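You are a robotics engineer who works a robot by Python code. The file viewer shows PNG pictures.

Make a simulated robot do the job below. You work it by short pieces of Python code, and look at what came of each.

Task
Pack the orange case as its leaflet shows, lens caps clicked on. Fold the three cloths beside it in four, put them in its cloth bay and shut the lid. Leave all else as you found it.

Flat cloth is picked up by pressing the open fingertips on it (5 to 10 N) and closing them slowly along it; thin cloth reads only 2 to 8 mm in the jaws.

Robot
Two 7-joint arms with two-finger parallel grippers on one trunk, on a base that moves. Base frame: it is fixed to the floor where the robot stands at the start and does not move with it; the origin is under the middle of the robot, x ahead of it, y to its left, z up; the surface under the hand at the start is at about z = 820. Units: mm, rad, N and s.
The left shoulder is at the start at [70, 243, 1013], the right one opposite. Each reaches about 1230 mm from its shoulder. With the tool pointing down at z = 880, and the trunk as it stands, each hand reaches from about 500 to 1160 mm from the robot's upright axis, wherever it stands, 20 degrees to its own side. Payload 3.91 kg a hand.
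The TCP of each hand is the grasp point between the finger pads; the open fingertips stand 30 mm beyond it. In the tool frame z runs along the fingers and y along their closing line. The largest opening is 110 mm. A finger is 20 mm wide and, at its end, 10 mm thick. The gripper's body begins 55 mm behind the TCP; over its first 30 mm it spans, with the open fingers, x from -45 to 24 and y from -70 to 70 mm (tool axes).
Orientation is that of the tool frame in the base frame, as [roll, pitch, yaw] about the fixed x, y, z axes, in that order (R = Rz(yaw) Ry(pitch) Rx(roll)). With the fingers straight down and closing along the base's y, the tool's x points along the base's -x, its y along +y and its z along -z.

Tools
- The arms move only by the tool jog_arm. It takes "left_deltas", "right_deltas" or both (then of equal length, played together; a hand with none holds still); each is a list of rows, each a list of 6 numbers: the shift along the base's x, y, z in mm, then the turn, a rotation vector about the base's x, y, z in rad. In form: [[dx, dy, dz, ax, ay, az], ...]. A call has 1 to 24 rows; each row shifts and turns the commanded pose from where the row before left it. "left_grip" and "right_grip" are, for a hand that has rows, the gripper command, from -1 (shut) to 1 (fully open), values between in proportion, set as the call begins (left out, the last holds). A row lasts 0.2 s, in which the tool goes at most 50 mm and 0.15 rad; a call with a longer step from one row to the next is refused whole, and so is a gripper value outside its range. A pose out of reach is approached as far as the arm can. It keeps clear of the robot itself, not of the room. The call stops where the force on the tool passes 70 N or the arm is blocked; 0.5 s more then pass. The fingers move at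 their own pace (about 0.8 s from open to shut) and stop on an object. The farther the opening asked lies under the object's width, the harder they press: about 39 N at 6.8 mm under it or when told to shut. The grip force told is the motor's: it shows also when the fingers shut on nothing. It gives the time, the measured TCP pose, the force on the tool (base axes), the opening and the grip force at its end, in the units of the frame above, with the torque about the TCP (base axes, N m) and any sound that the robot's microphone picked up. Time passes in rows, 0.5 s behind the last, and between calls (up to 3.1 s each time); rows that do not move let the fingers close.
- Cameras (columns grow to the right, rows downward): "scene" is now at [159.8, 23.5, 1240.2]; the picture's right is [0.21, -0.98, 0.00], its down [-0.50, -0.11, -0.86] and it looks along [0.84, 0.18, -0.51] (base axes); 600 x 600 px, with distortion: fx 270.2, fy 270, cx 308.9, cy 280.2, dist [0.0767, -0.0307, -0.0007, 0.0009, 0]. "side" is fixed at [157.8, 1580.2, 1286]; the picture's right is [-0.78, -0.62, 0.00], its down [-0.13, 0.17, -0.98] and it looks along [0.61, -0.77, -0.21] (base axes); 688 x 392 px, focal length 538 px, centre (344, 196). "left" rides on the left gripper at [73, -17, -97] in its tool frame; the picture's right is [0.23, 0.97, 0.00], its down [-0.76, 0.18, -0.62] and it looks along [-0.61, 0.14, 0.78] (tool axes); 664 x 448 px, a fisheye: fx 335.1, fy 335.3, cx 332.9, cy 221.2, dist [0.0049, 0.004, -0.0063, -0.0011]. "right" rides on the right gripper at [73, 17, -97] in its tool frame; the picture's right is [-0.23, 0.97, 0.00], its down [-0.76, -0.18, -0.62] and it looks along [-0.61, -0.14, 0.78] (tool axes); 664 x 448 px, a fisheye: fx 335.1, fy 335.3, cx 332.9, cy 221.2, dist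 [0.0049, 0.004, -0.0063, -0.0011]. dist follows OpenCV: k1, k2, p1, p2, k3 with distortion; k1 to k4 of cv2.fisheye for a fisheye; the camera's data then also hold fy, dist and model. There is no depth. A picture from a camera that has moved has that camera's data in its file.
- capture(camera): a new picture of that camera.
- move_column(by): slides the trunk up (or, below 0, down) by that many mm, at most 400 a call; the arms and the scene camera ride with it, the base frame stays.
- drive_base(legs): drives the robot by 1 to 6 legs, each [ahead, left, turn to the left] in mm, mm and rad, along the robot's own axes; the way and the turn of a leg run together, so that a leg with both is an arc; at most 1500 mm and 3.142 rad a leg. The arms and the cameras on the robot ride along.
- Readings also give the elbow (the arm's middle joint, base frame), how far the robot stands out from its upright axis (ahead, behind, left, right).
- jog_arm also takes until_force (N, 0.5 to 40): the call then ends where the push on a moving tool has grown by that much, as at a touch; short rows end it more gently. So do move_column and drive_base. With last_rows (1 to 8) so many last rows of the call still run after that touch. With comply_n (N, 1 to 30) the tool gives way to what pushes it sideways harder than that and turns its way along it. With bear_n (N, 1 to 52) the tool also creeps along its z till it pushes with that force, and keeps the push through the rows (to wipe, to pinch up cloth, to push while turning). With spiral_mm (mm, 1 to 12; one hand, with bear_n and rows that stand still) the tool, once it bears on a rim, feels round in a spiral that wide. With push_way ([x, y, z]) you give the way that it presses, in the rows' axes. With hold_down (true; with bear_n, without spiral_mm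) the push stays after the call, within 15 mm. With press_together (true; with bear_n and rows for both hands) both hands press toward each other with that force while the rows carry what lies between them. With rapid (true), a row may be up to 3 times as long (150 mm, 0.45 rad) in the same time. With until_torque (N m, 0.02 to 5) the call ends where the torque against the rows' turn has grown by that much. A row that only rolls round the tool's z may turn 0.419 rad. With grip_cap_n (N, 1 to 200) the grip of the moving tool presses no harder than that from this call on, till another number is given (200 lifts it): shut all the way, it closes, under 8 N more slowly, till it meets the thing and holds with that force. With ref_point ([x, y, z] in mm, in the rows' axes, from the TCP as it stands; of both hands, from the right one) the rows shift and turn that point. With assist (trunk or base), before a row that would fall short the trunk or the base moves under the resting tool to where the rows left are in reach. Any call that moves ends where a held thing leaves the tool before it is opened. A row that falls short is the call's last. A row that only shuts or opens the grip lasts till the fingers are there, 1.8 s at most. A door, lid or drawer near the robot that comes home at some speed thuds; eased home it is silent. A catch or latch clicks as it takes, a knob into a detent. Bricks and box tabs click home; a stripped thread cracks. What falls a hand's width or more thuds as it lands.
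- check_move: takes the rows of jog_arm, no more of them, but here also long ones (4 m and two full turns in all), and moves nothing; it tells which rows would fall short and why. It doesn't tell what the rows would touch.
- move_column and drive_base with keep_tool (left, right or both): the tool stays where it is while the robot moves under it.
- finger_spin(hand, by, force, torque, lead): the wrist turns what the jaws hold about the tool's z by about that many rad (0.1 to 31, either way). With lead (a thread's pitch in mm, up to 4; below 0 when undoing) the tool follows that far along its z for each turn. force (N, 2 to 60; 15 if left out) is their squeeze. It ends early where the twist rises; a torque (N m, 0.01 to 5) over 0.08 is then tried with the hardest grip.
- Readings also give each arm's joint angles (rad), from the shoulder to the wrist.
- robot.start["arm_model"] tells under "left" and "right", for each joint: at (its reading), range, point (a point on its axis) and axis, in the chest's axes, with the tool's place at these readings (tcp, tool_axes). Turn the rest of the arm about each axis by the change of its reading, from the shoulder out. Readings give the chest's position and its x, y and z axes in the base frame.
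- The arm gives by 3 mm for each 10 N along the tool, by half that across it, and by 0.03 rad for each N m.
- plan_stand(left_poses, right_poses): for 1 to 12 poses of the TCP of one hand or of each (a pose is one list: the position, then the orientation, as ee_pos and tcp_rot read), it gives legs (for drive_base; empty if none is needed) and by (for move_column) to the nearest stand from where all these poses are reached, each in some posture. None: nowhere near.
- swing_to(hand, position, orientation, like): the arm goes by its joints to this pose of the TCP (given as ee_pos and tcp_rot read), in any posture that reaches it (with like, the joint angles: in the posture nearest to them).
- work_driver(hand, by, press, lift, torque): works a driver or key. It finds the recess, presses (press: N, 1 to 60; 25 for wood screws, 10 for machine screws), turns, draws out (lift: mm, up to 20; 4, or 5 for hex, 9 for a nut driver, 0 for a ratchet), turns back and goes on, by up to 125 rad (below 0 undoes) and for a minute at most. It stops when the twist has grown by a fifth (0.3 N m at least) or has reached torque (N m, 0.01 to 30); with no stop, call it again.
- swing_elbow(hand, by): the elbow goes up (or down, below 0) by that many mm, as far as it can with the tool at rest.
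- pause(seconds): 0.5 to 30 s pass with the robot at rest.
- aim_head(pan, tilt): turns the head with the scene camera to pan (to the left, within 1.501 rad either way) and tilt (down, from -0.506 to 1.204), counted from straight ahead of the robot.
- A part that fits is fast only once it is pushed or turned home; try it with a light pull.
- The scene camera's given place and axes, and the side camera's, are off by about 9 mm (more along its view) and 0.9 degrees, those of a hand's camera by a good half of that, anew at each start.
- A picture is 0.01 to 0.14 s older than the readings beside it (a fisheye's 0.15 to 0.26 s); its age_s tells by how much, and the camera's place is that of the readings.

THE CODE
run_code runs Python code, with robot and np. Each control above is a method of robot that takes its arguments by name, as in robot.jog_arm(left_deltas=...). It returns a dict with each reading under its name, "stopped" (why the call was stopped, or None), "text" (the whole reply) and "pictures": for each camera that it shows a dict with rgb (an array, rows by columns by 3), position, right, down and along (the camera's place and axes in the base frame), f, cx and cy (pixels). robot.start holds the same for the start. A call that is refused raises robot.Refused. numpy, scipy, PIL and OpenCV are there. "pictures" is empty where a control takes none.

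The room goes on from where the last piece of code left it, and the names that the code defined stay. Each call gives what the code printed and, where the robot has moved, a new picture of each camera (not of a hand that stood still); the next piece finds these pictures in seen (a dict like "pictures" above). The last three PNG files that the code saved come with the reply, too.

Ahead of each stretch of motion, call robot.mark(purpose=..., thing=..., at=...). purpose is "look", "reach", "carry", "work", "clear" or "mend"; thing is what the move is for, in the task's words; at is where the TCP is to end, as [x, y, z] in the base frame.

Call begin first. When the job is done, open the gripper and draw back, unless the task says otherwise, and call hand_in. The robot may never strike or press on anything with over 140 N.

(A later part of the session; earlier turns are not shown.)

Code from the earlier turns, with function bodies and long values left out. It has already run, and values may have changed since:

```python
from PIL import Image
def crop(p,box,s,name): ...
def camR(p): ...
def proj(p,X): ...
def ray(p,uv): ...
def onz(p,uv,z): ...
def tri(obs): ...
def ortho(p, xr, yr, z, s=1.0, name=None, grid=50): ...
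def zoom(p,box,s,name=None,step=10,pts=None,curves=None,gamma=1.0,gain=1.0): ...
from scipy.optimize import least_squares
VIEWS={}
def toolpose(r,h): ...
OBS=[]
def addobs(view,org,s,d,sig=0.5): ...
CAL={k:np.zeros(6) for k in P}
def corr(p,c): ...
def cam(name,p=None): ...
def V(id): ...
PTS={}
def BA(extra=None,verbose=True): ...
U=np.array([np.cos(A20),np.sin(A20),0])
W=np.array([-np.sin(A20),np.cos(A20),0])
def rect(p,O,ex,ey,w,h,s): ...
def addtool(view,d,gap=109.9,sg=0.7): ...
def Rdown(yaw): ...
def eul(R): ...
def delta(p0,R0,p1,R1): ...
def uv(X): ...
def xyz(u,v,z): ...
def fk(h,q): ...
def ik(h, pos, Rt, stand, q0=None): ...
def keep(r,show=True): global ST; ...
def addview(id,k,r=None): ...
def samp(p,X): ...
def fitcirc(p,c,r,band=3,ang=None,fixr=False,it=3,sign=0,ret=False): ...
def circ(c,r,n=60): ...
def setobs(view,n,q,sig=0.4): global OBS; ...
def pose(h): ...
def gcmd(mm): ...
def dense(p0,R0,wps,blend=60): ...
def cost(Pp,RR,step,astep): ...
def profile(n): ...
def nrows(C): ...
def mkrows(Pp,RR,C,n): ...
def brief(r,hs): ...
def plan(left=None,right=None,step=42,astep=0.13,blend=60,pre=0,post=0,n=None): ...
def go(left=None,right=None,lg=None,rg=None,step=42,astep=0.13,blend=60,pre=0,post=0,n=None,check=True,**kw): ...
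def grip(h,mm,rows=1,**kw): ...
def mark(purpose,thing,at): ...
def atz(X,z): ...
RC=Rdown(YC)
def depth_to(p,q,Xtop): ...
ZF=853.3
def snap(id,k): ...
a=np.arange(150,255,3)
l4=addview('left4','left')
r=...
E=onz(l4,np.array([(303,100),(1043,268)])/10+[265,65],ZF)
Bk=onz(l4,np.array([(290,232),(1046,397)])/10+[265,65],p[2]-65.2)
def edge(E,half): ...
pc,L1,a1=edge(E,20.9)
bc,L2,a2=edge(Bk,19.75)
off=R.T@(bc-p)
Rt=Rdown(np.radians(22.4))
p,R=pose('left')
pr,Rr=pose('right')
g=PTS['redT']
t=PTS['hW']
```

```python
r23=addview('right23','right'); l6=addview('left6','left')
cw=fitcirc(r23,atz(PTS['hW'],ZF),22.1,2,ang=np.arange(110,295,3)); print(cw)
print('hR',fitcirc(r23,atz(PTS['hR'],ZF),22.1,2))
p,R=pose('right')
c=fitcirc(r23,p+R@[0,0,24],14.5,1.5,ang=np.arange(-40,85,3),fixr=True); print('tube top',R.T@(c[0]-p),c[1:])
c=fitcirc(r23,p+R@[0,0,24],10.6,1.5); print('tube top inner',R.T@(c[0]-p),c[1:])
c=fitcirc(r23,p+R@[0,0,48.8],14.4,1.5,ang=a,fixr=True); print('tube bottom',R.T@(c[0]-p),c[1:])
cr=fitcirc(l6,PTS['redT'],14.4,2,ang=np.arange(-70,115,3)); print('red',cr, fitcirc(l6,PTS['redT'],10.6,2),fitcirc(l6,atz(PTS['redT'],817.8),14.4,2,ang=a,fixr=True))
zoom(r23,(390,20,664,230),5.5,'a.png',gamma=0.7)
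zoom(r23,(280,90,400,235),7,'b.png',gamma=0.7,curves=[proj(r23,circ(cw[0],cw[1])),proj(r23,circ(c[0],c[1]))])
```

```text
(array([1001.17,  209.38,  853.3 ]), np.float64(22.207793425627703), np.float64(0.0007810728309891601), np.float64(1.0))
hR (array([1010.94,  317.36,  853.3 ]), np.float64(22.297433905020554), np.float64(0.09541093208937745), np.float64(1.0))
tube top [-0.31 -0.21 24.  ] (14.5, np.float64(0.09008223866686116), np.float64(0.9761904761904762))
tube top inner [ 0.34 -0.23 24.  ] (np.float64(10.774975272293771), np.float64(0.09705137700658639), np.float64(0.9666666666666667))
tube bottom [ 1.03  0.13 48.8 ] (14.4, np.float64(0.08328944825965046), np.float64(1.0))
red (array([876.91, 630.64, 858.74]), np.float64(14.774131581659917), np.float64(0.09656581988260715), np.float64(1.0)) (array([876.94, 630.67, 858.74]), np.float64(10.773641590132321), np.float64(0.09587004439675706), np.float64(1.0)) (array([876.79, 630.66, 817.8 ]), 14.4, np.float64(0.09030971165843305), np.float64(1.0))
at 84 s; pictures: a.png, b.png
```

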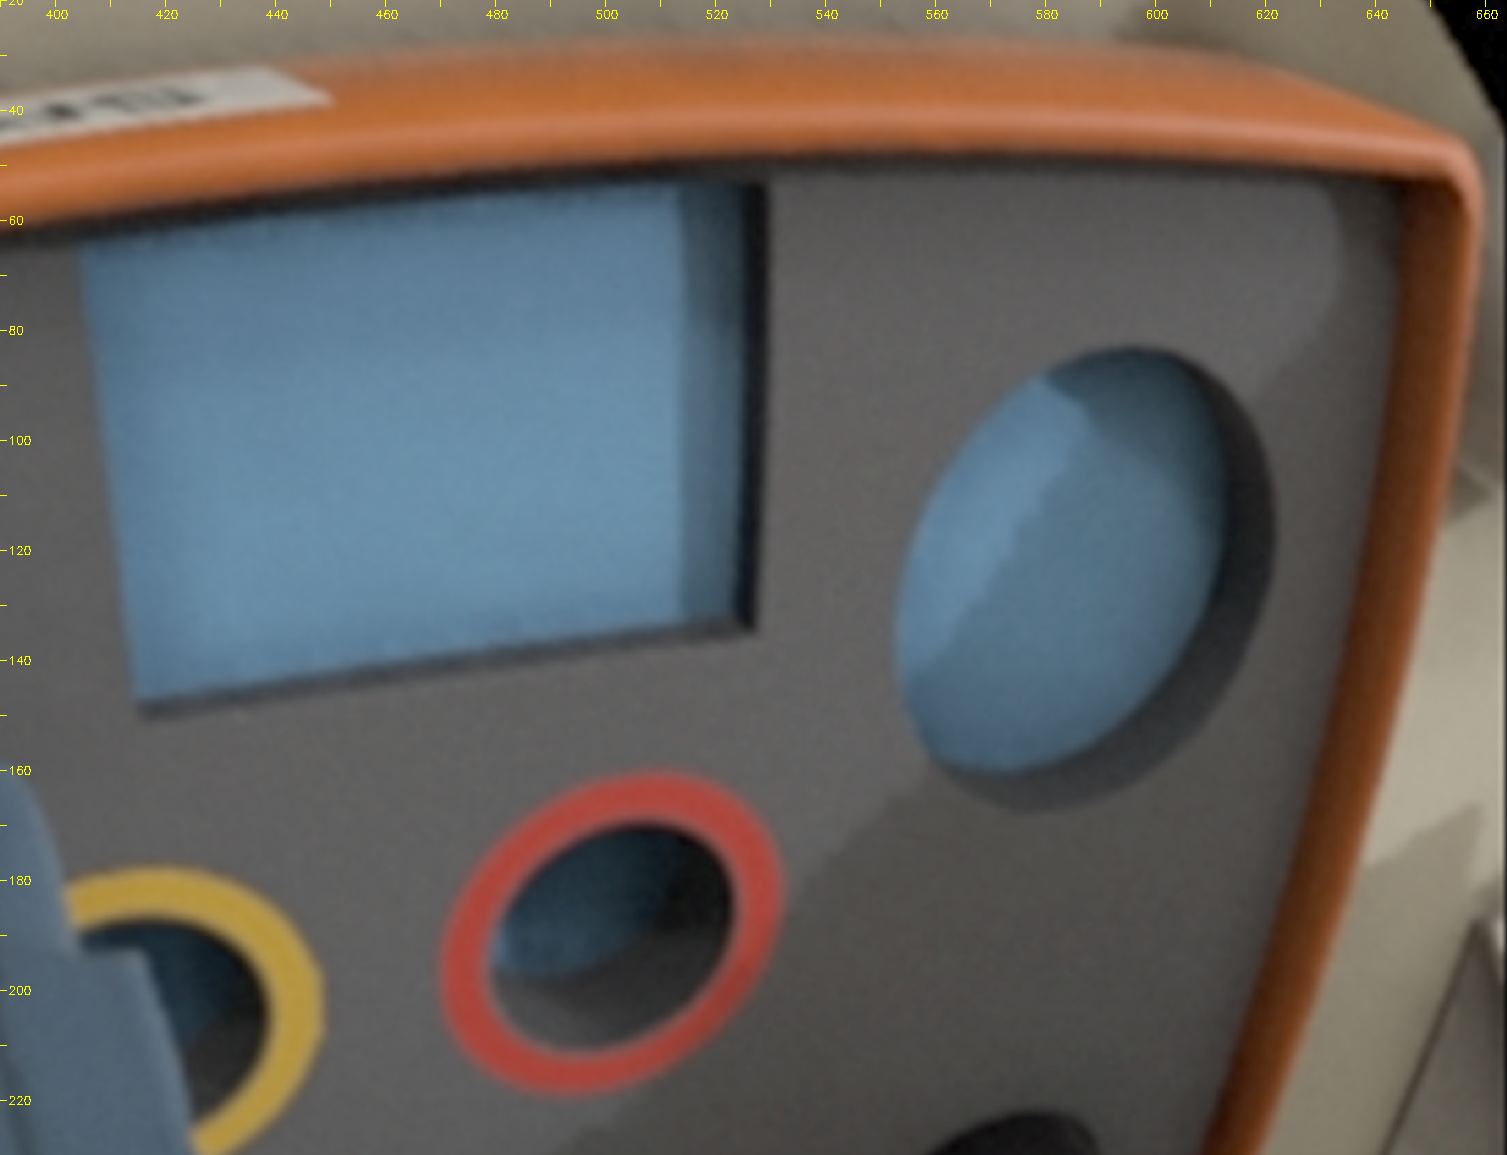

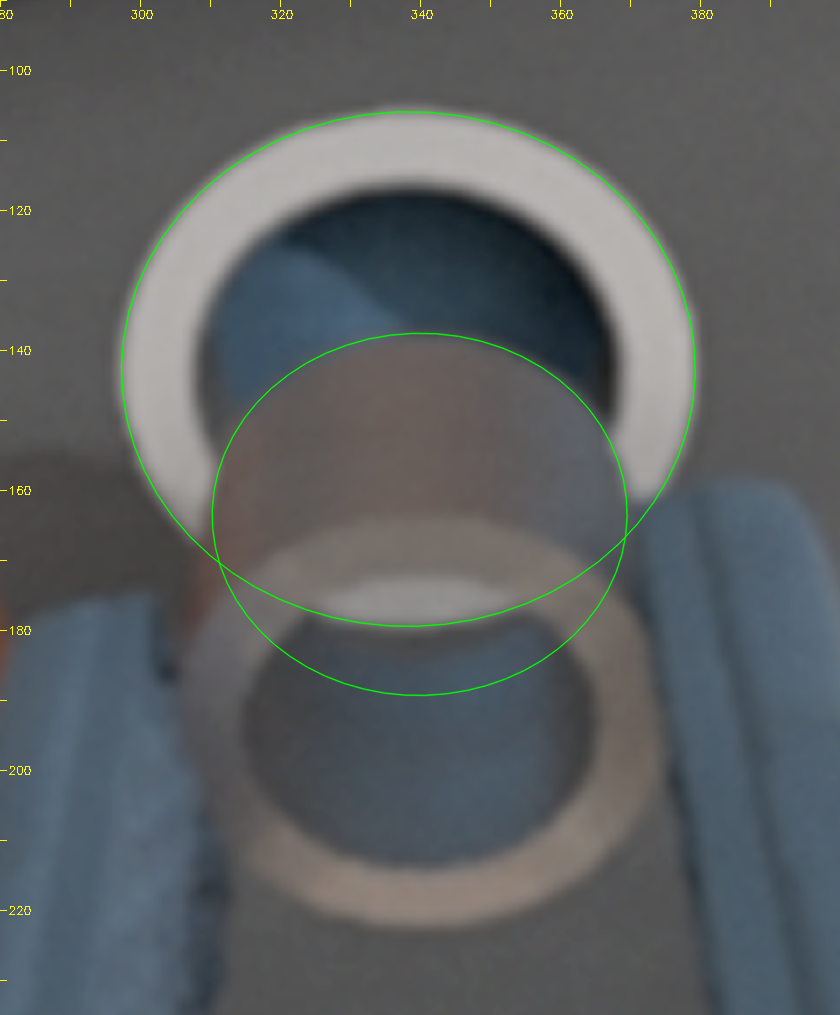

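```python
t=cw[0]-RC@np.array([0.7,-0.1,0]); print(t)
go(right=[(atz(t,912),RC),atz(t,887)],step=8,blend=4,until_force=4)
RP=fitcirc(r23,xyz(1005,12,ZF),30,8,it=5); print(RP,uv(RP[0]))
TP=onz(r23,np.array([(138,723),(758,634),(772,175),(80,250)])/5.5+[390,20],ZF); print(TP,uv(TP))
```

```text
[1001.78  209.74  853.3 ]
right uv [1012.2 -146.1  891.5] xyz [1001.1  208.9  891.5] rot [-0.09  0.   22.72] gap 28.7 gF 23.0 F [-0.4, 0.9, 1.5] T [-0.02, -0.05, 0.0] elbow [ 653. -506. 1071.] q [1.698, 0.616, -1.618, 1.496, -1.48, 1.597, -2.314]
t 86.7 stopped: stopped in row 7 (right hand): the force on the tool changed by as much as was asked; the commanded pose now lies on the row's line, as far along as the tool got | ["right joints allow a turn about the tool's z of: [5.411, -0.524]", "stopped in row 7 (right hand): the force on the tool changed by as much as was asked; the commanded pose now lies on the row's line, as far along as the tool got"]
(array([953.46, 354.89, 853.3 ]), np.float64(23.4941587038507), np.float64(0.44418692419838557), np.float64(0.8444444444444444)) [1017.33    7.38  853.3 ]
[[997.08 252.01 853.3 ]
 [970.39 317.06 853.3 ]
 [924.05 298.01 853.3 ]
 [951.59 233.5  853.3 ]] [[1023.14 -104.21  853.3 ]
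 [1020.31  -33.96  853.3 ]
 [ 970.25  -36.01  853.3 ]
 [ 974.06 -106.05  853.3 ]]
at 87 s; pictures: scene, right, side
```

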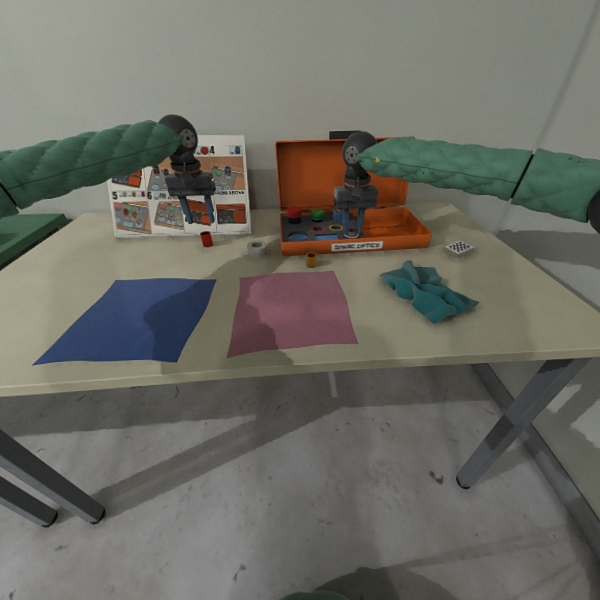

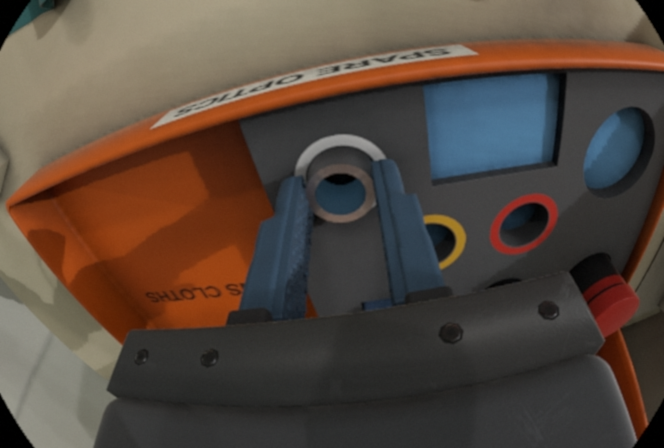

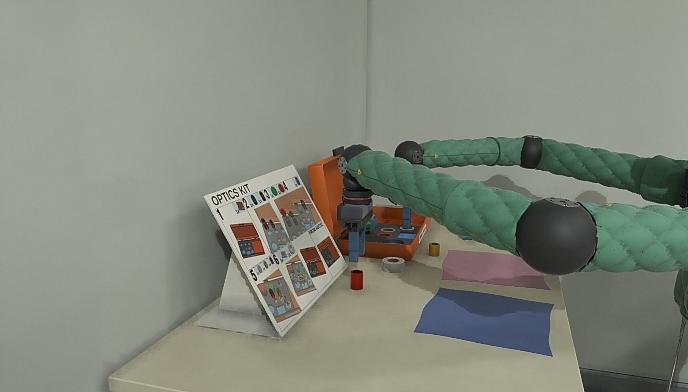

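```python
r24=addview('right24','right')
E=onz(r23,np.array([(1130,346),(1240,410),(1275,540),(1200,725),(1040,812),(930,755),(893,640),(935,480),(1030,380)])/5.5+[390,20],ZF)
s=least_squares(lambda x:np.linalg.norm(E[:,:2]-x[:2],axis=1)-x[2],[950,355,30]); print(s.x,s.fun)
RP=fitcirc(r23,atz(s.x,ZF),s.x[2],1.5); print(RP,uv(RP[0]))
p,R=pose('right')
mark('clear','silver tube',atz(p,925))
go(right=[atz(p,925)],rg=48,pre=2,step=25)
p,R=pose('right'); g=PTS['yelT']
mark('reach','gold tube (right hand) and red tube (left hand)',atz(g,870))
go(right=[atz(p,940)+W*20-U*15,atz(g,940)-W*10+U*5,(atz(g,912),RC)],left=[(atz(cr[0],876),RC)])
```

```text
[951.35 361.4   29.92] [-0.14 -0.37  0.35  0.19 -0.12 -0.47  0.24  0.52 -0.2 ]
(array([951.24, 361.68, 853.3 ]), np.float64(29.91320713709147), np.float64(0.10863857346663508), np.float64(0.9888888888888889)) [1017.57   14.53  853.3 ]
right uv [1012.3 -146.   924.9] xyz [1001.2  209.   924.9] rot [-0.09  0.   22.72] gap 47.9 gF 0.0 F [-0.1, 0.0, 0.1] T [0.0, -0.02, 0.0] elbow [ 651. -503. 1085.] q [1.726, 0.611, -1.599, 1.484, -1.459, 1.635, -2.318]
t 88.1 stopped: None | ["right joints allow a turn about the tool's z of: [5.411, -0.524]"]
left uv [1039.3  293.   876. ] xyz [876.4 630.8 876. ] rot [ 0.09 -0.23 22.89] gap 49.3 gF 0.1 F [0.0, -0.1, -0.1] T [0.01, 0.0, 0.01] elbow [ 626.  591. 1049.] q [1.653, 0.721, -1.58, 1.431, 1.613, -1.614, 0.764]
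right uv [908.6 -16.7 911.6] xyz [859.5 295.1 911.6] rot [ 0.21 -0.11 22.61] gap 47.9 gF 0.2 F [0.0, 0.1, 0.0] T [-0.02, 0.0, 0.01] elbow [ 672. -466. 1088.] q [1.724, 0.531, -1.593, 1.714, -1.442, 1.597, -2.007]
t 89.9 stopped: None | ["left joints allow a turn about the tool's z of: [3.665, -2.269]", "right joints allow a turn about the tool's z of: [5.061, -0.873]"]
at 90 s; pictures: scene, right, left, side
```

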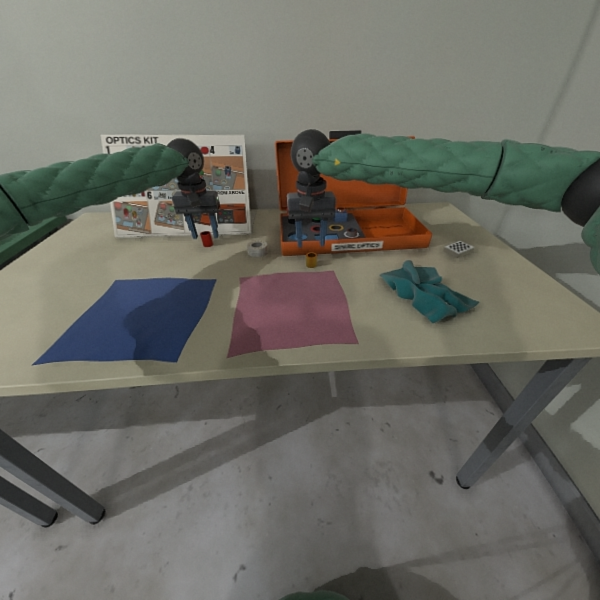

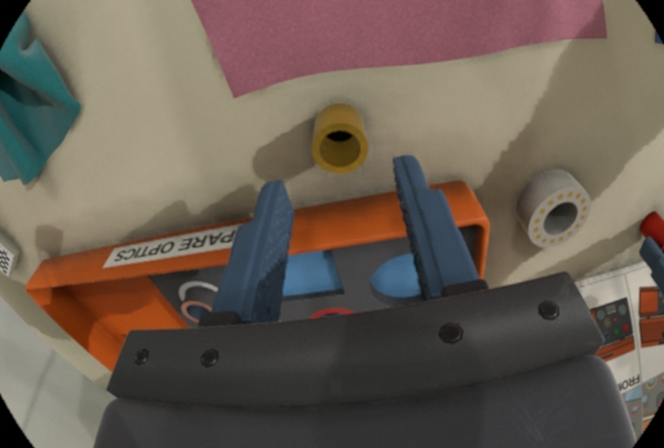

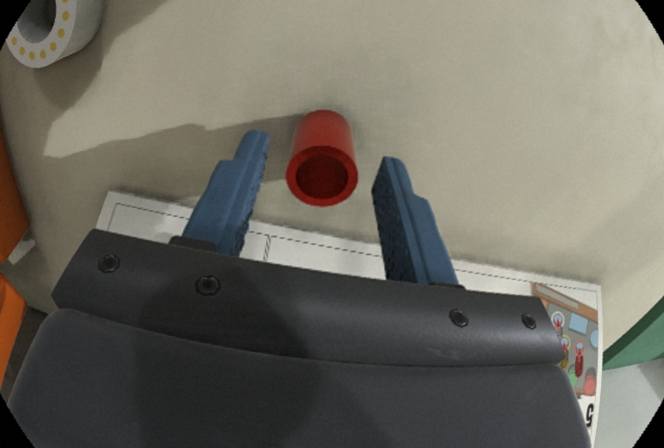

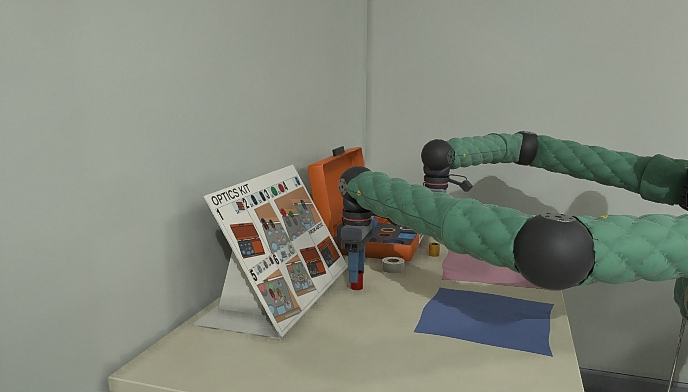

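```python
r25=addview('right25','right'); l7=addview('left7','left')
c=fitcirc(r25,PTS['yelT'],14.6,2.5,ang=np.arange(-70,115,3)); cb=fitcirc(r25,atz(c[0],817.8),14.4,2,ang=a,fixr=True); print(c,cb)
assert np.linalg.norm(c[0]-PTS['yelT'])<3
g=(c[0]+cb[0])/2
go(right=[(atz(g,870),RC)],step=22)
r=keep(robot.jog_arm(left_deltas=[[0]*6],right_deltas=[[0]*6],left_grip=-1,right_grip=-1),False); brief(r,['left','right'])
assert 27<r['left_finger_gap']<31 and 27<r['right_finger_gap']<31
p,R=pose('right'); ZY=p[2]; ZR=pose('left')[0][2]
t=PTS['hY']
mark('carry','gold tube',atz(t,891))
go(right=[atz(p,950),atz(t,950)-U*15+W*8,(atz(t,926),RC)],blend=30)
r26=snap('right26','right')
cy=fitcirc(r26,atz(PTS['hY'],ZF),22.1,2,ang=np.arange(110,295,3)); print(cy)
p,R=pose('right')
c=fitcirc(r26,p+R@[0,0,ZY-849.7],14.6,1.5,ang=np.arange(-40,85,3),fixr=True); print('tube top',R.T@(c[0]-p),c[1:])
cb=fitcirc(r26,p+R@[0,0,ZY-817.8],14.4,1.8,ang=a,fixr=True); print('tube bottom',R.T@(cb[0]-p),cb[1:])
zoom(r26,(280,90,400,235),7,'b.png',gamma=0.7,curves=[proj(r26,circ(cy[0],cy[1])),proj(r26,circ(cb[0],cb[1]))])
```

```text
(array([856.29, 294.71, 849.73]), np.float64(14.567022986280028), np.float64(0.05571233004631804), np.float64(1.0)) (array([856.42, 295.04, 817.8 ]), 14.4, np.float64(0.01965345559421472), np.float64(1.0))
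Traceback (most recent call last):
  File "code47", line 3, in <module>
    assert np.linalg.norm(c[0]-PTS['yelT'])<3
           ^^^^^^^^^^^^^^^^^^^^^^^^^^^^^^^^^^
AssertionError
at 90 s; pictures: none, as the robot has not moved
```

```python
zoom(r25,(290,90,400,185),8,'b.png',gamma=0.7,curves=[proj(r25,circ(c[0],c[1])),proj(r25,circ(cb[0],cb[1]))],pts=proj(r25,PTS['yelT']))
zoom(r25,(200,0,664,260),3,'a.png',gamma=0.7,pts=proj(r25,np.array(list(PTS.values()))))
print([(o[0],(proj(V(o[0]),PTS['yelT'])-o[2]).round(1)) for o in OBS if o[1]=='yelT'])
```

```text
[('scene0', array([-0.2,  0.3])), ('side0', array([-0.1, -0. ])), ('right0', array([ 0. , -0.4])), ('left1', array([-0.3, -0.3])), ('right1', array([0. , 0.3]))]
at 90 s; pictures: b.png, a.png
```

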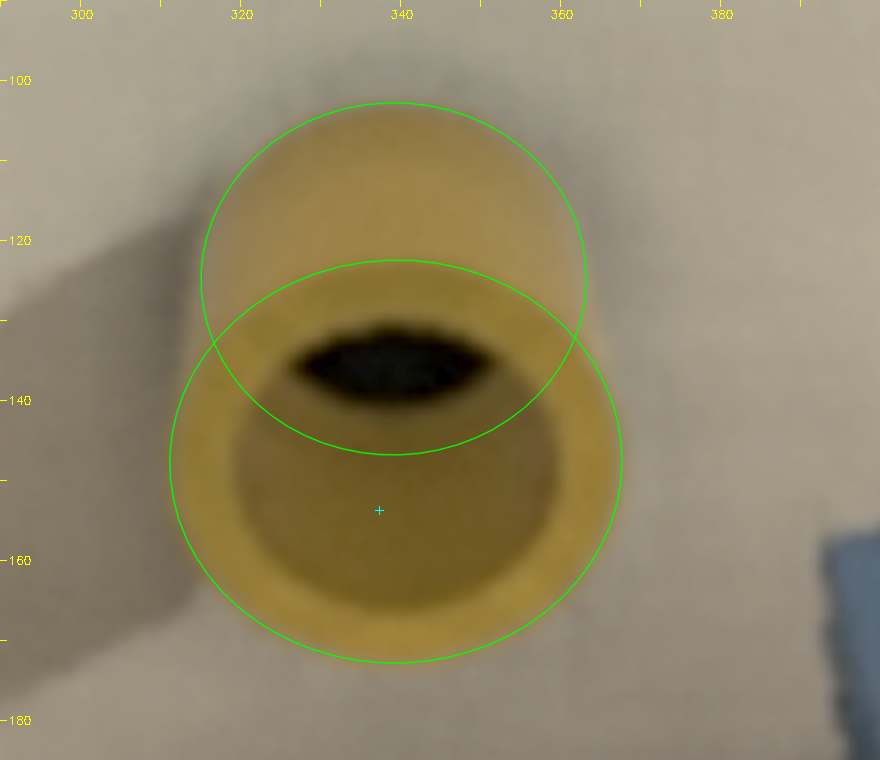

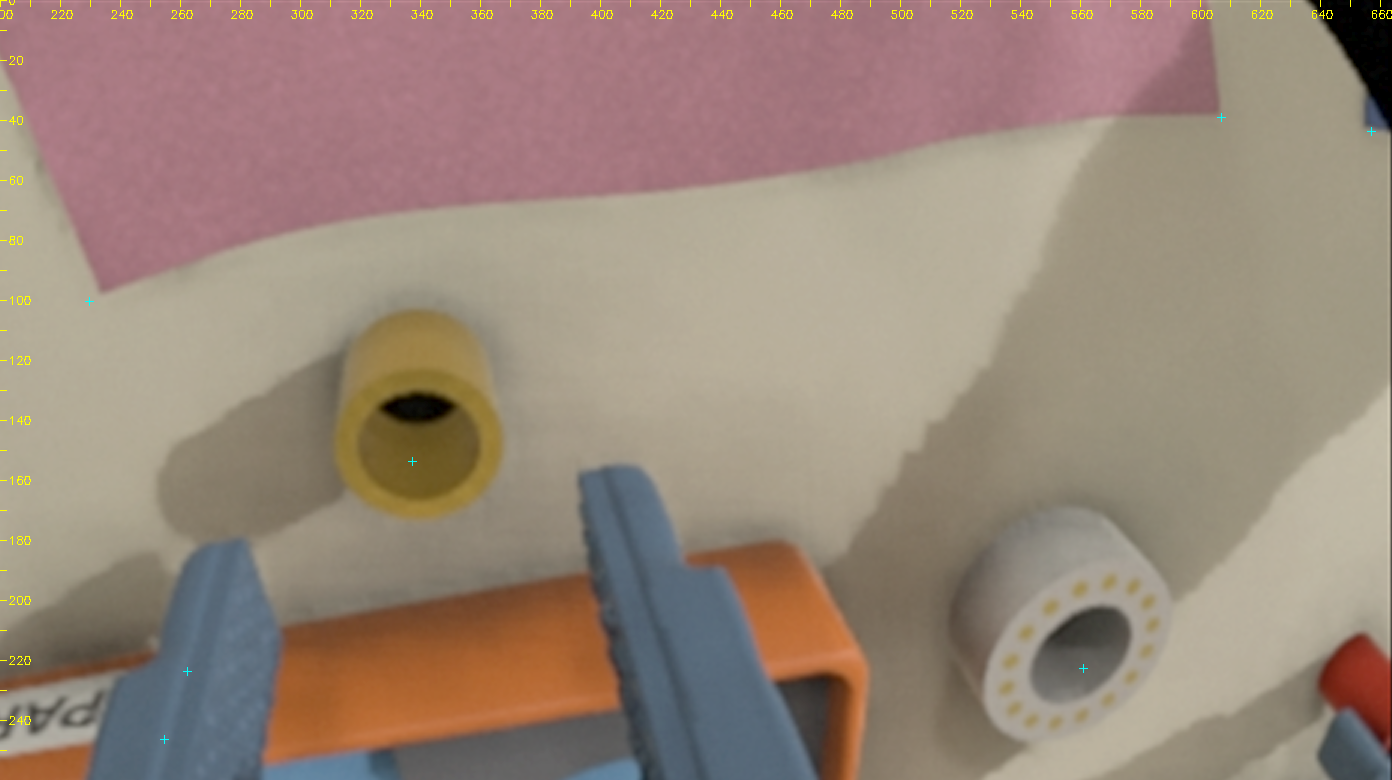

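```python
r=robot.capture(camera='right'); print(r.keys()); print(r['text'])
q=corr(r['pictures']['right'],CAL['right']); print(q['position'],r25['position'],q['along'],r25['along'])
print(fitcirc(q,c[0],14.6,2.5,ang=np.arange(-70,115,3)))
p,R=pose('right')
print(R.T@(VIEWS['right25'][1]['position']-p),(camR(VIEWS['right25'][1])@R).round(4).tolist())
print(R.T@(r['pictures']['right']['position']-p),(camR(r['pictures']['right'])@R).round(4).tolist())
```

```text
dict_keys(['stopped', 'text', 'taken', 'pictures'])
taken
[ 780.81  278.75 1005.47] [ 780.81  278.75 1005.47] [ 0.62  0.1  -0.78] [ 0.62  0.1  -0.78]
(array([856.32, 294.7 , 849.73]), np.float64(14.539436263819686), np.float64(0.06562247113624231), np.float64(1.0))
[ 73.75  16.31 -97.79] [[-0.2256, 0.9743, -0.0001], [-0.7614, -0.1764, -0.6239], [-0.6079, -0.1407, 0.7815]]
[ 73.75  16.31 -97.79] [[-0.2256, 0.9743, -0.0001], [-0.7614, -0.1764, -0.6239], [-0.6079, -0.1407, 0.7815]]
at 90 s; pictures: none, as the robot has not moved
```

```python
g=(c[0]+cb[0])/2
go(right=[(atz(g,870),RC)],step=22)
r=keep(robot.jog_arm(left_deltas=[[0]*6],right_deltas=[[0]*6],left_grip=-1,right_grip=-1),False); brief(r,['left','right'])
assert 27<r['left_finger_gap']<31 and 27<r['right_finger_gap']<31
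p,R=pose('right'); ZY=p[2]; ZR=pose('left')[0][2]
t=PTS['hY']
mark('carry','gold tube',atz(t,891))
go(right=[atz(p,950),atz(t,950)-U*15+W*8,(atz(t,926),RC)],blend=30)
r26=snap('right26','right')
cy=fitcirc(r26,atz(PTS['hY'],ZF),22.1,2.5,ang=np.arange(110,295,3)); print(cy)
p,R=pose('right')
c=fitcirc(r26,p+R@[0,0,ZY-849.7],14.6,2,ang=np.arange(-40,85,3),fixr=True); print('tube top',R.T@(c[0]-p),c[1:])
cb=fitcirc(r26,p+R@[0,0,ZY-817.8],14.4,2.2,ang=a,fixr=True); print('tube bottom',R.T@(cb[0]-p),cb[1:])
zoom(r26,(280,90,400,235),7,'b.png',gamma=0.7,curves=[proj(r26,circ(cy[0],cy[1])),proj(r26,circ(cb[0],cb[1]))])
```

```text
right uv [905.4 -16.7 870.2] xyz [856.5 294.  870.2] rot [ 0.21 -0.11 22.72] gap 47.9 gF 0.0 F [-0.4, 0.0, 0.2] T [0.0, -0.04, 0.0] elbow [ 673. -469. 1066.] q [1.681, 0.536, -1.613, 1.733, -1.485, 1.56, -1.997]
t 90.8 stopped: None | ["right joints allow a turn about the tool's z of: [5.061, -0.873]"]
left uv [1039.6  292.8  875.7] xyz [876.8 630.7 875.7] rot [-0.09  0.   22.89] gap 28.3 gF 23.3 F [0.2, 0.2, -0.1] T [-0.03, 0.03, 0.01] elbow [ 627.  590. 1048.] q [1.651, 0.721, -1.578, 1.429, 1.616, -1.614, 0.763]
right uv [905.4 -16.  870.3] xyz [856.3 294.6 870.3] rot [-0.09  0.11 22.72] gap 28.7 gF 22.4 F [0.0, 0.2, 1.6] T [-0.03, -0.01, -0.01] elbow [ 674. -467. 1067.] q [1.682, 0.532, -1.613, 1.73, -1.484, 1.567, -1.997]
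t 91.9 stopped: None | ["left joints allow a turn about the tool's z of: [3.665, -2.269]", "right joints allow a turn about the tool's z of: [5.061, -0.873]"]
right uv [1063.5 -105.4  925.9] xyz [1035.4  264.7  925.9] rot [-0.09  0.11 22.72] gap 28.7 gF 22.2 F [-0.2, 0.0, -0.1] T [0.0, -0.02, 0.0] elbow [ 683. -443. 1088.] q [1.723, 0.485, -1.606, 1.304, -1.459, 1.635, -2.372]
t 94.0 stopped: None | ["right joints allow a turn about the tool's z of: [5.411, -0.524]"]
(array([1035.85,  263.88,  853.3 ]), np.float64(22.065869438230532), np.float64(0.02754510604400906), np.float64(1.0))
tube top [ 1.52  1.69 20.6 ] (14.6, np.float64(0.29728041014086415), np.float64(0.7380952380952381))
tube bottom [-1.6   0.26 52.5 ] (14.4, np.float64(0.09558828293883437), np.float64(1.0))
at 94 s; pictures: scene, right, left, side, b.png
```

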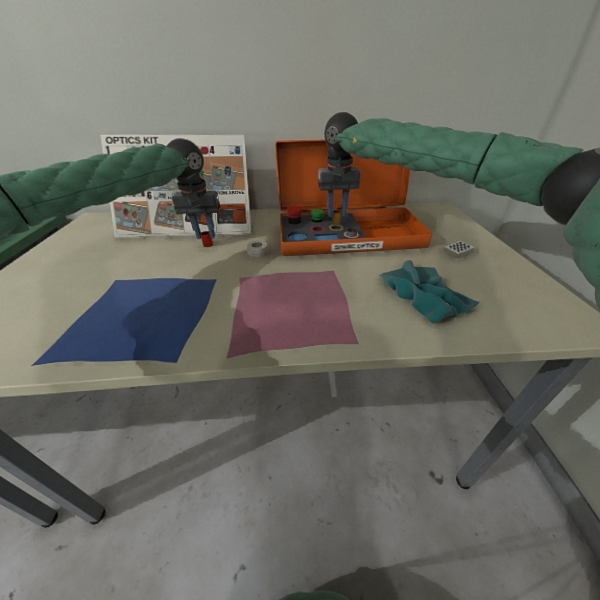

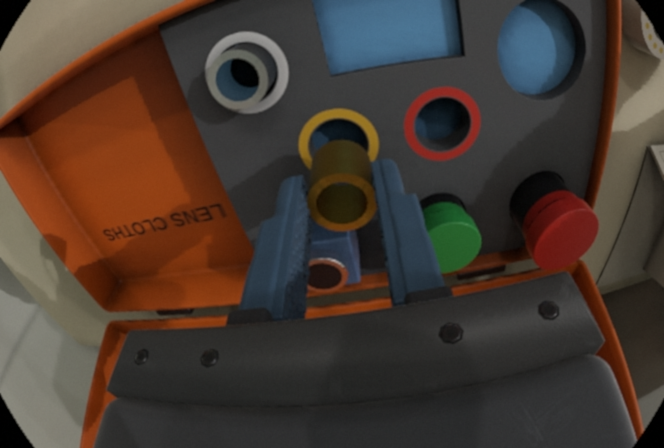

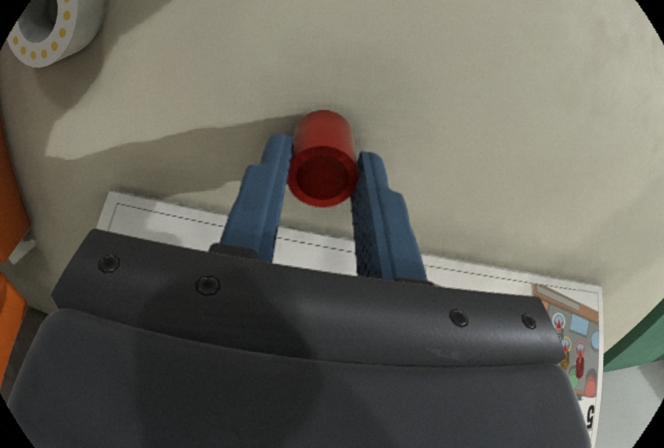

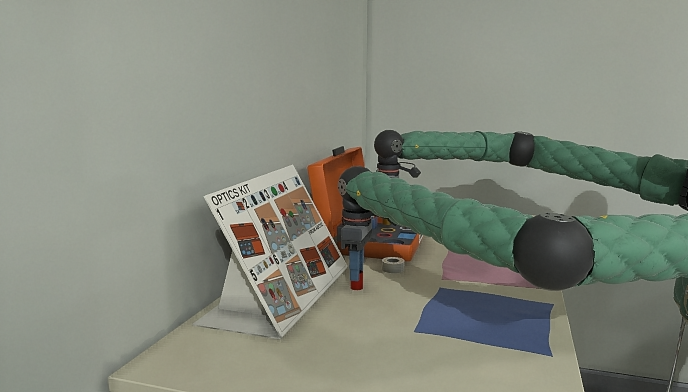

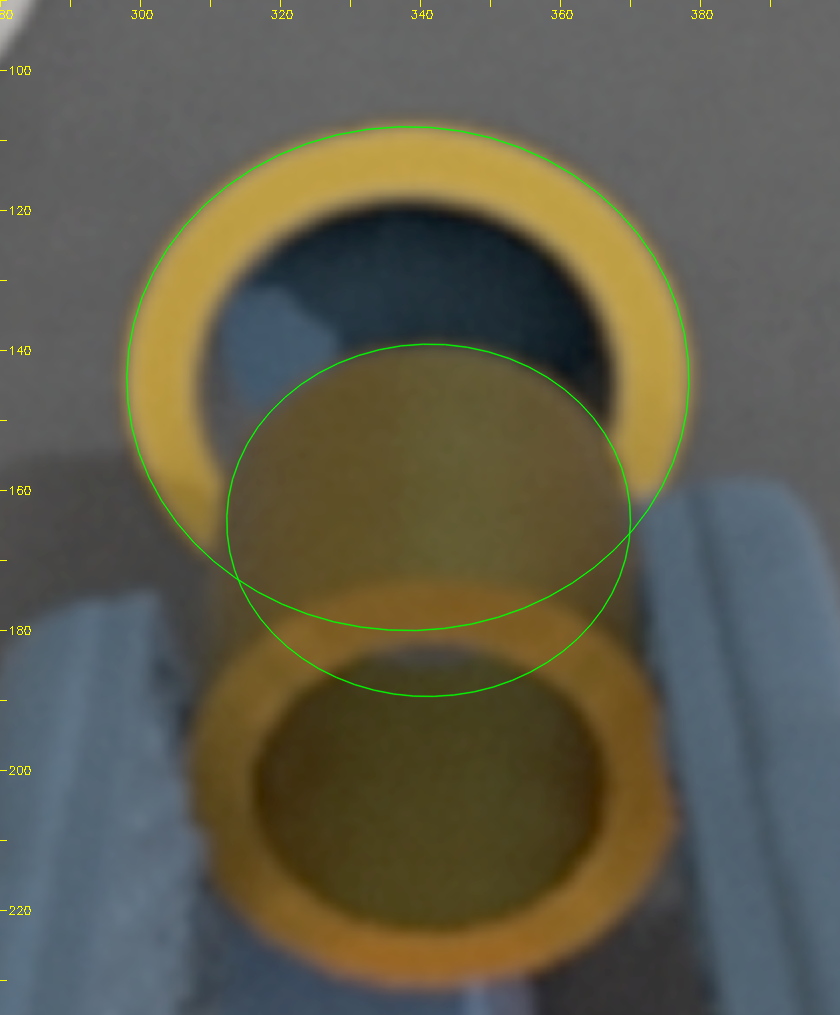

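```python
c=fitcirc(r26,p+R@[-1.6,0,ZY-849.7],10.7,1.5); print('tube top inner',R.T@(c[0]-p),c[1:])
t=cy[0]-RC@np.array([-1.7,0,0]); print(t)
go(right=[(atz(t,914),RC),atz(t,886)],step=8,blend=4,until_force=4)
```

```text
tube top inner [-2.2  -0.17 20.6 ] (np.float64(10.725941702339657), np.float64(0.009016006720353076), np.float64(1.0))
[1034.29  263.23  853.3 ]
right uv [1061.8 -107.4  905.9] xyz [1034.5  262.2  905.9] rot [ 0.21 -0.4  22.72] gap 28.7 gF 22.7 F [-0.1, 0.4, -0.6] T [-0.05, -0.02, 0.0] elbow [ 681. -449. 1077.] q [1.702, 0.497, -1.607, 1.323, -1.477, 1.607, -2.367]
t 95.8 stopped: stopped in row 5 (right hand): the force on the tool changed by as much as was asked; the commanded pose now lies on the row's line, as far along as the tool got | ["right joints allow a turn about the tool's z of: [5.411, -0.524]", "stopped in row 5 (right hand): the force on the tool changed by as much as was asked; the commanded pose now lies on the row's line, as far along as the tool got"]
at 96 s; pictures: scene, right, side
```

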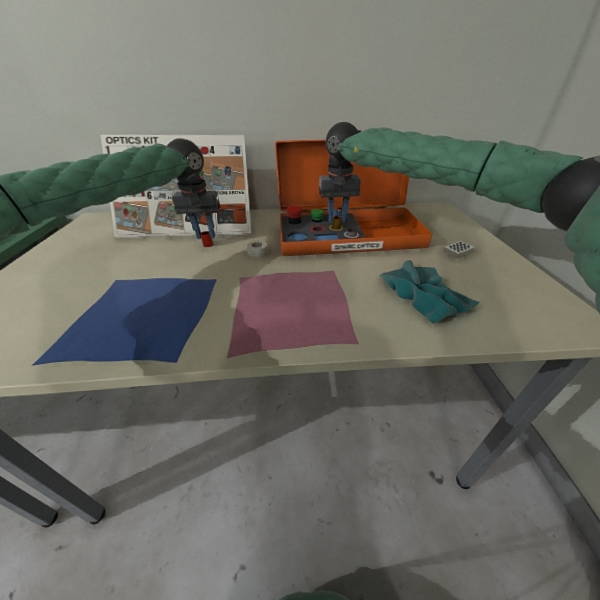

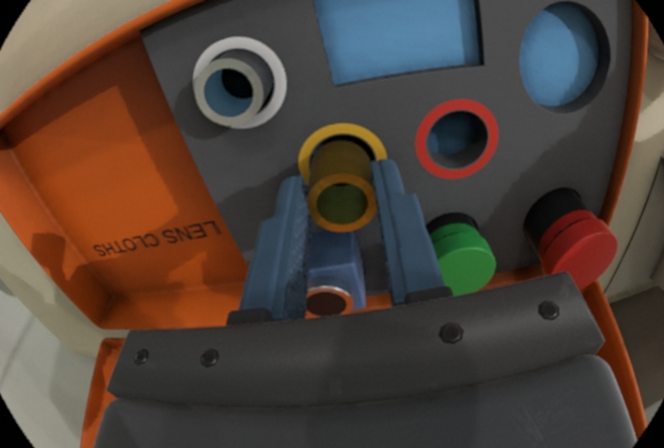

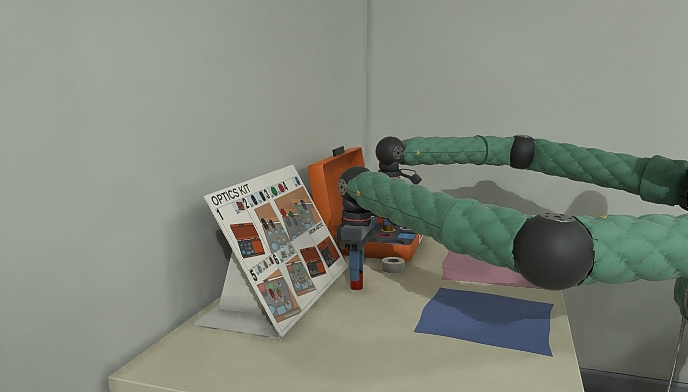

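```python
r27=addview('right27','right')
p,R=pose('right')
cy=fitcirc(r27,atz(PTS['hY'],ZF),22.1,2.5,ang=np.arange(120,285,3),fixr=True); print(cy)
cb=fitcirc(r27,p+R@[-1.6,0,ZY-817.8],14.4,1.2,ang=a,fixr=True); print('tube bottom',cb,R.T@(cb[0]-p))
c=fitcirc(r27,p+R@[-2.2,0,ZY-849.7],10.7,1.5); print('tube top inner',R.T@(c[0]-p),c)
print('offset',cy[0]-(p+R@[-1.7,0,52.5]), R.T@(cy[0]-(p+R@[-1.7,0,52.5])))
zoom(r27,(280,105,400,240),8,'b.png',gamma=0.6,curves=[proj(r27,circ(cy[0],cy[1])),proj(r27,circ(p+R@[-1.7,0,52.5],14.4))])
```

```text
(array([1035.11,  263.85,  853.3 ]), 22.1, np.float64(0.037101144507232675), np.float64(1.0))
tube bottom (array([1036.41,  263.08,  853.41]), 14.4, np.float64(0.09508403594061221), np.float64(0.7714285714285715)) [-1.73 -0.12 52.5 ]
tube top inner [-2.41 -0.04 20.6 ] (array([1036.85,  263.22,  885.32]), np.float64(10.824385181808223), np.float64(0.0033098829162288013), np.float64(1.0))
offset [-1.22  0.67 -0.11] [0.87 1.09 0.11]
at 96 s; pictures: b.png
```

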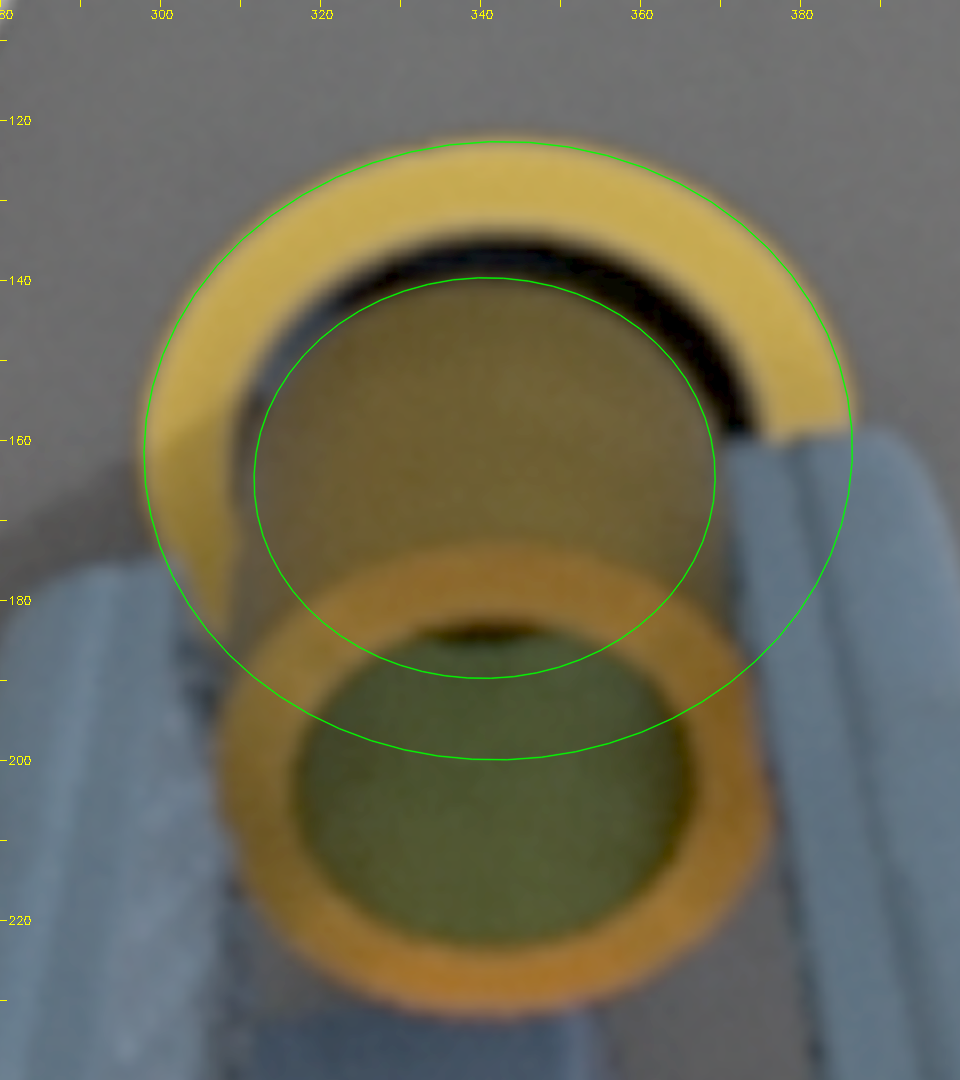

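```python
rows=[[-1.3,0.8,0.4,0,0.002,0],[0,0,0,0,0,0]]+[[0,0,-4,0,0,0]]*5
r=keep(robot.jog_arm(right_deltas=rows,until_force=4),False); brief(r,['right'])
```

```text
right uv [1060.6 -105.9  892.1] xyz [1032.9  263.2  892.1] rot [ 0.21 -0.4  22.72] gap 28.7 gF 22.5 F [-0.2, -0.3, 0.0] T [0.04, -0.03, 0.0] elbow [ 682. -450. 1070.] q [1.686, 0.499, -1.611, 1.33, -1.485, 1.595, -2.361]
t 97.8 stopped: stopped in row 7 (right hand): the force on the tool changed by as much as was asked; the commanded pose now lies on the row's line, as far along as the tool got | ["right joints allow a turn about the tool's z of: [5.411, -0.524]", "stopped in row 7 (right hand): the force on the tool changed by as much as was asked; the commanded pose now lies on the row's line, as far along as the tool got"]
at 98 s; pictures: scene, right, side
```

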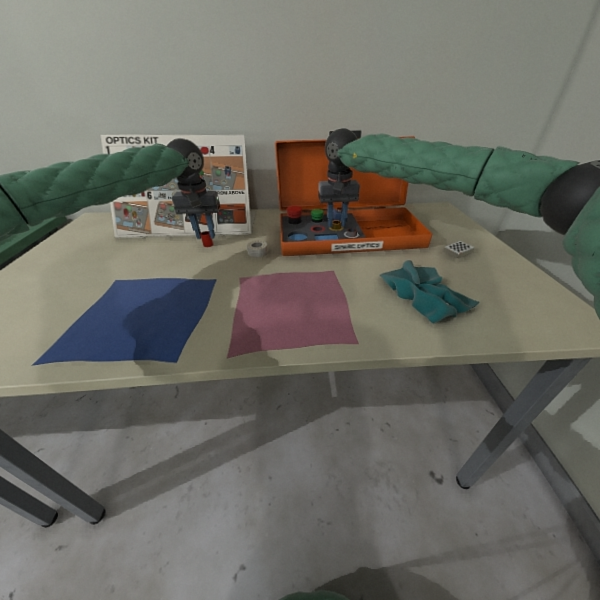

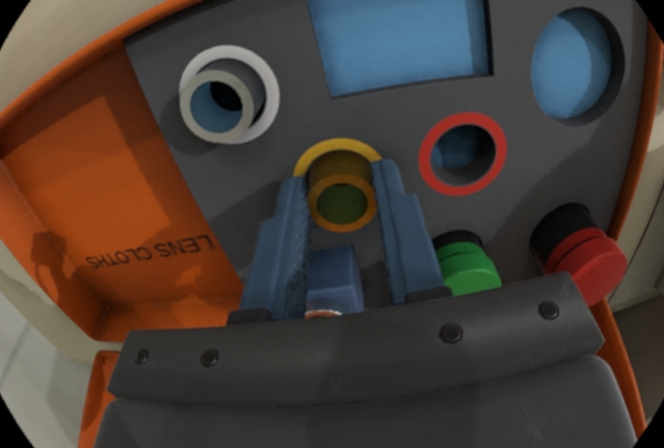

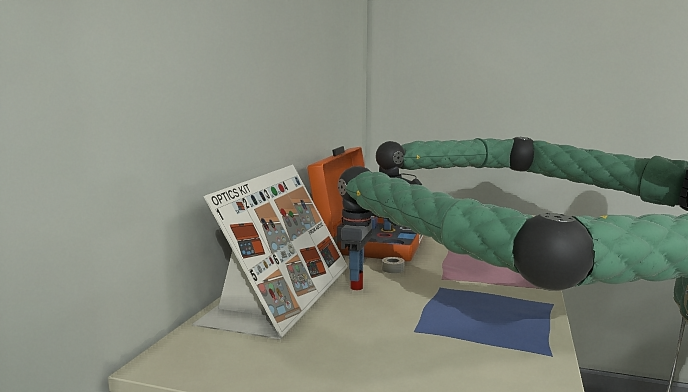

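```python
r28=addview('right28','right')
p,R=pose('right')
mark('clear','gold tube',atz(p,935))
go(right=[atz(p,935)],rg=42,pre=2,step=25)
T0=onz(V('right0'),np.array([(347,876),(425,920),(332,1018),(252,977)])/4+[340,0],831)
T1=onz(V('right1'),np.array([(481,676),(575,757),(477,858),(390,783)])/4.4+[70,0],831)
for T in(T0,T1): print(T.mean(0),[np.linalg.norm(T[i]-T[i-1]).round(1) for i in range(4)],[(np.degrees(np.arctan2(*(T[i]-T[i-1])[1::-1]))%180).round(1) for i in range(4)])
g=PTS['targ']; print(g)
p,R=pose('right')
for y in(44,47,50):
    a_=plan(right=[atz(p,950)-W*60,atz(g,945)+W*50+U*15,(atz(g,895),Rdown(np.radians(y))),atz(g,857)])
    print(y,robot.check_move(**a_)['text'])
```

```text
right uv [1060.4 -105.7  934.4] xyz [1032.6  263.4  934.4] rot [ 0.21 -0.29 22.72] gap 42.7 gF 0.0 F [0.1, -0.1, 0.0] T [0.01, 0.01, 0.0] elbow [ 681. -447. 1089.] q [1.723, 0.492, -1.59, 1.314, -1.463, 1.642, -2.367]
t 99.3 stopped: None | ["right joints allow a turn about the tool's z of: [5.411, -0.524]"]
[1046.27  -94.25  831.  ] [np.float64(66.3), np.float64(47.1), np.float64(67.2), np.float64(49.1)] [np.float64(136.6), np.float64(46.1), np.float64(138.3), np.float64(45.1)]
[1045.52  -94.06  831.  ] [np.float64(65.9), np.float64(45.1), np.float64(67.0), np.float64(44.7)] [np.float64(136.4), np.float64(47.3), np.float64(136.1), np.float64(45.8)]
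[1044.61  -93.78  830.72]
44 right hand would fall short: row 11 (row 11: joint 7 at its end (1 is at the shoulder); short by 27.0 mm and 0.017 rad; another posture of the arm reaches the last pose; with assist the robot looks for a place from which the rows are in reach)
47 right hand would fall short: row 10, 11 (row 10: joint 7 at its end (1 is at the shoulder); short by 25.0 mm and 0.035 rad; another posture of the arm reaches the last pose; with assist the robot looks for a place from which the rows are in reach)
50 right hand would fall short: row 9, 10, 11 (row 9: joint 7 at its end (1 is at the shoulder); short by 9.0 mm and 0.017 rad; another posture of the arm reaches the last pose; with assist the robot looks for a place from which the rows are in reach)
at 99 s; pictures: scene, right, side
```

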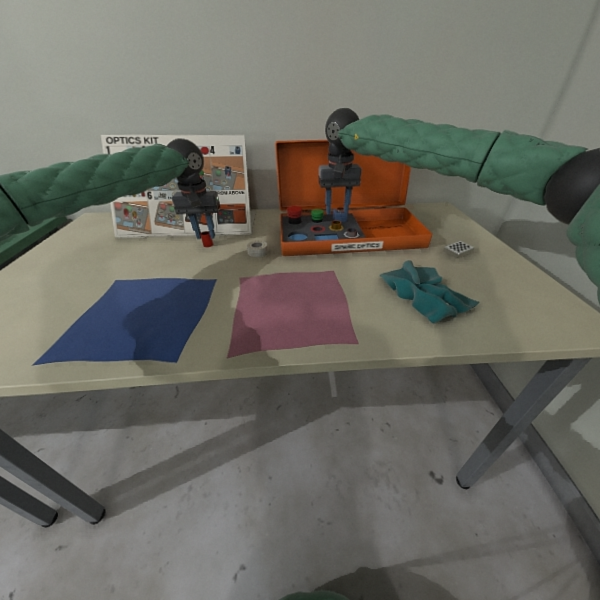

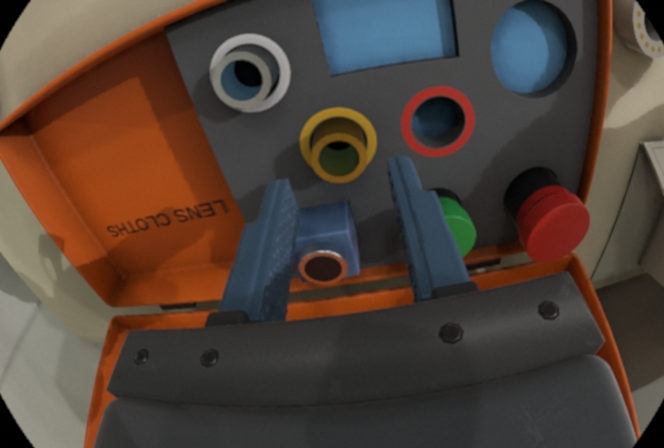

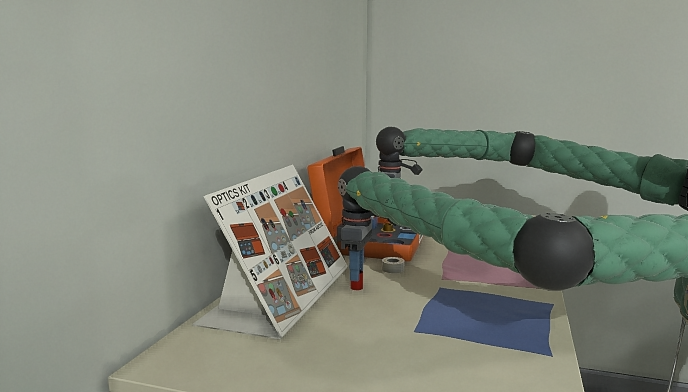

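```python
p,R=pose('right'); g=np.array([1045.3,-94,831])
for y in(38,39,40,41,42,43):
    a_=plan(right=[atz(p,950)-W*60,atz(g,945)+W*50+U*15,(atz(g,895),Rdown(np.radians(y))),atz(g,857)])
    print(y,robot.check_move(**a_)['text'][:140])
```

```text
38 every row is in reach
39 every row is in reach
40 every row is in reach
41 every row is in reach
42 every row is in reach
43 every row is in reach
at 99 s; pictures: scene, side
```

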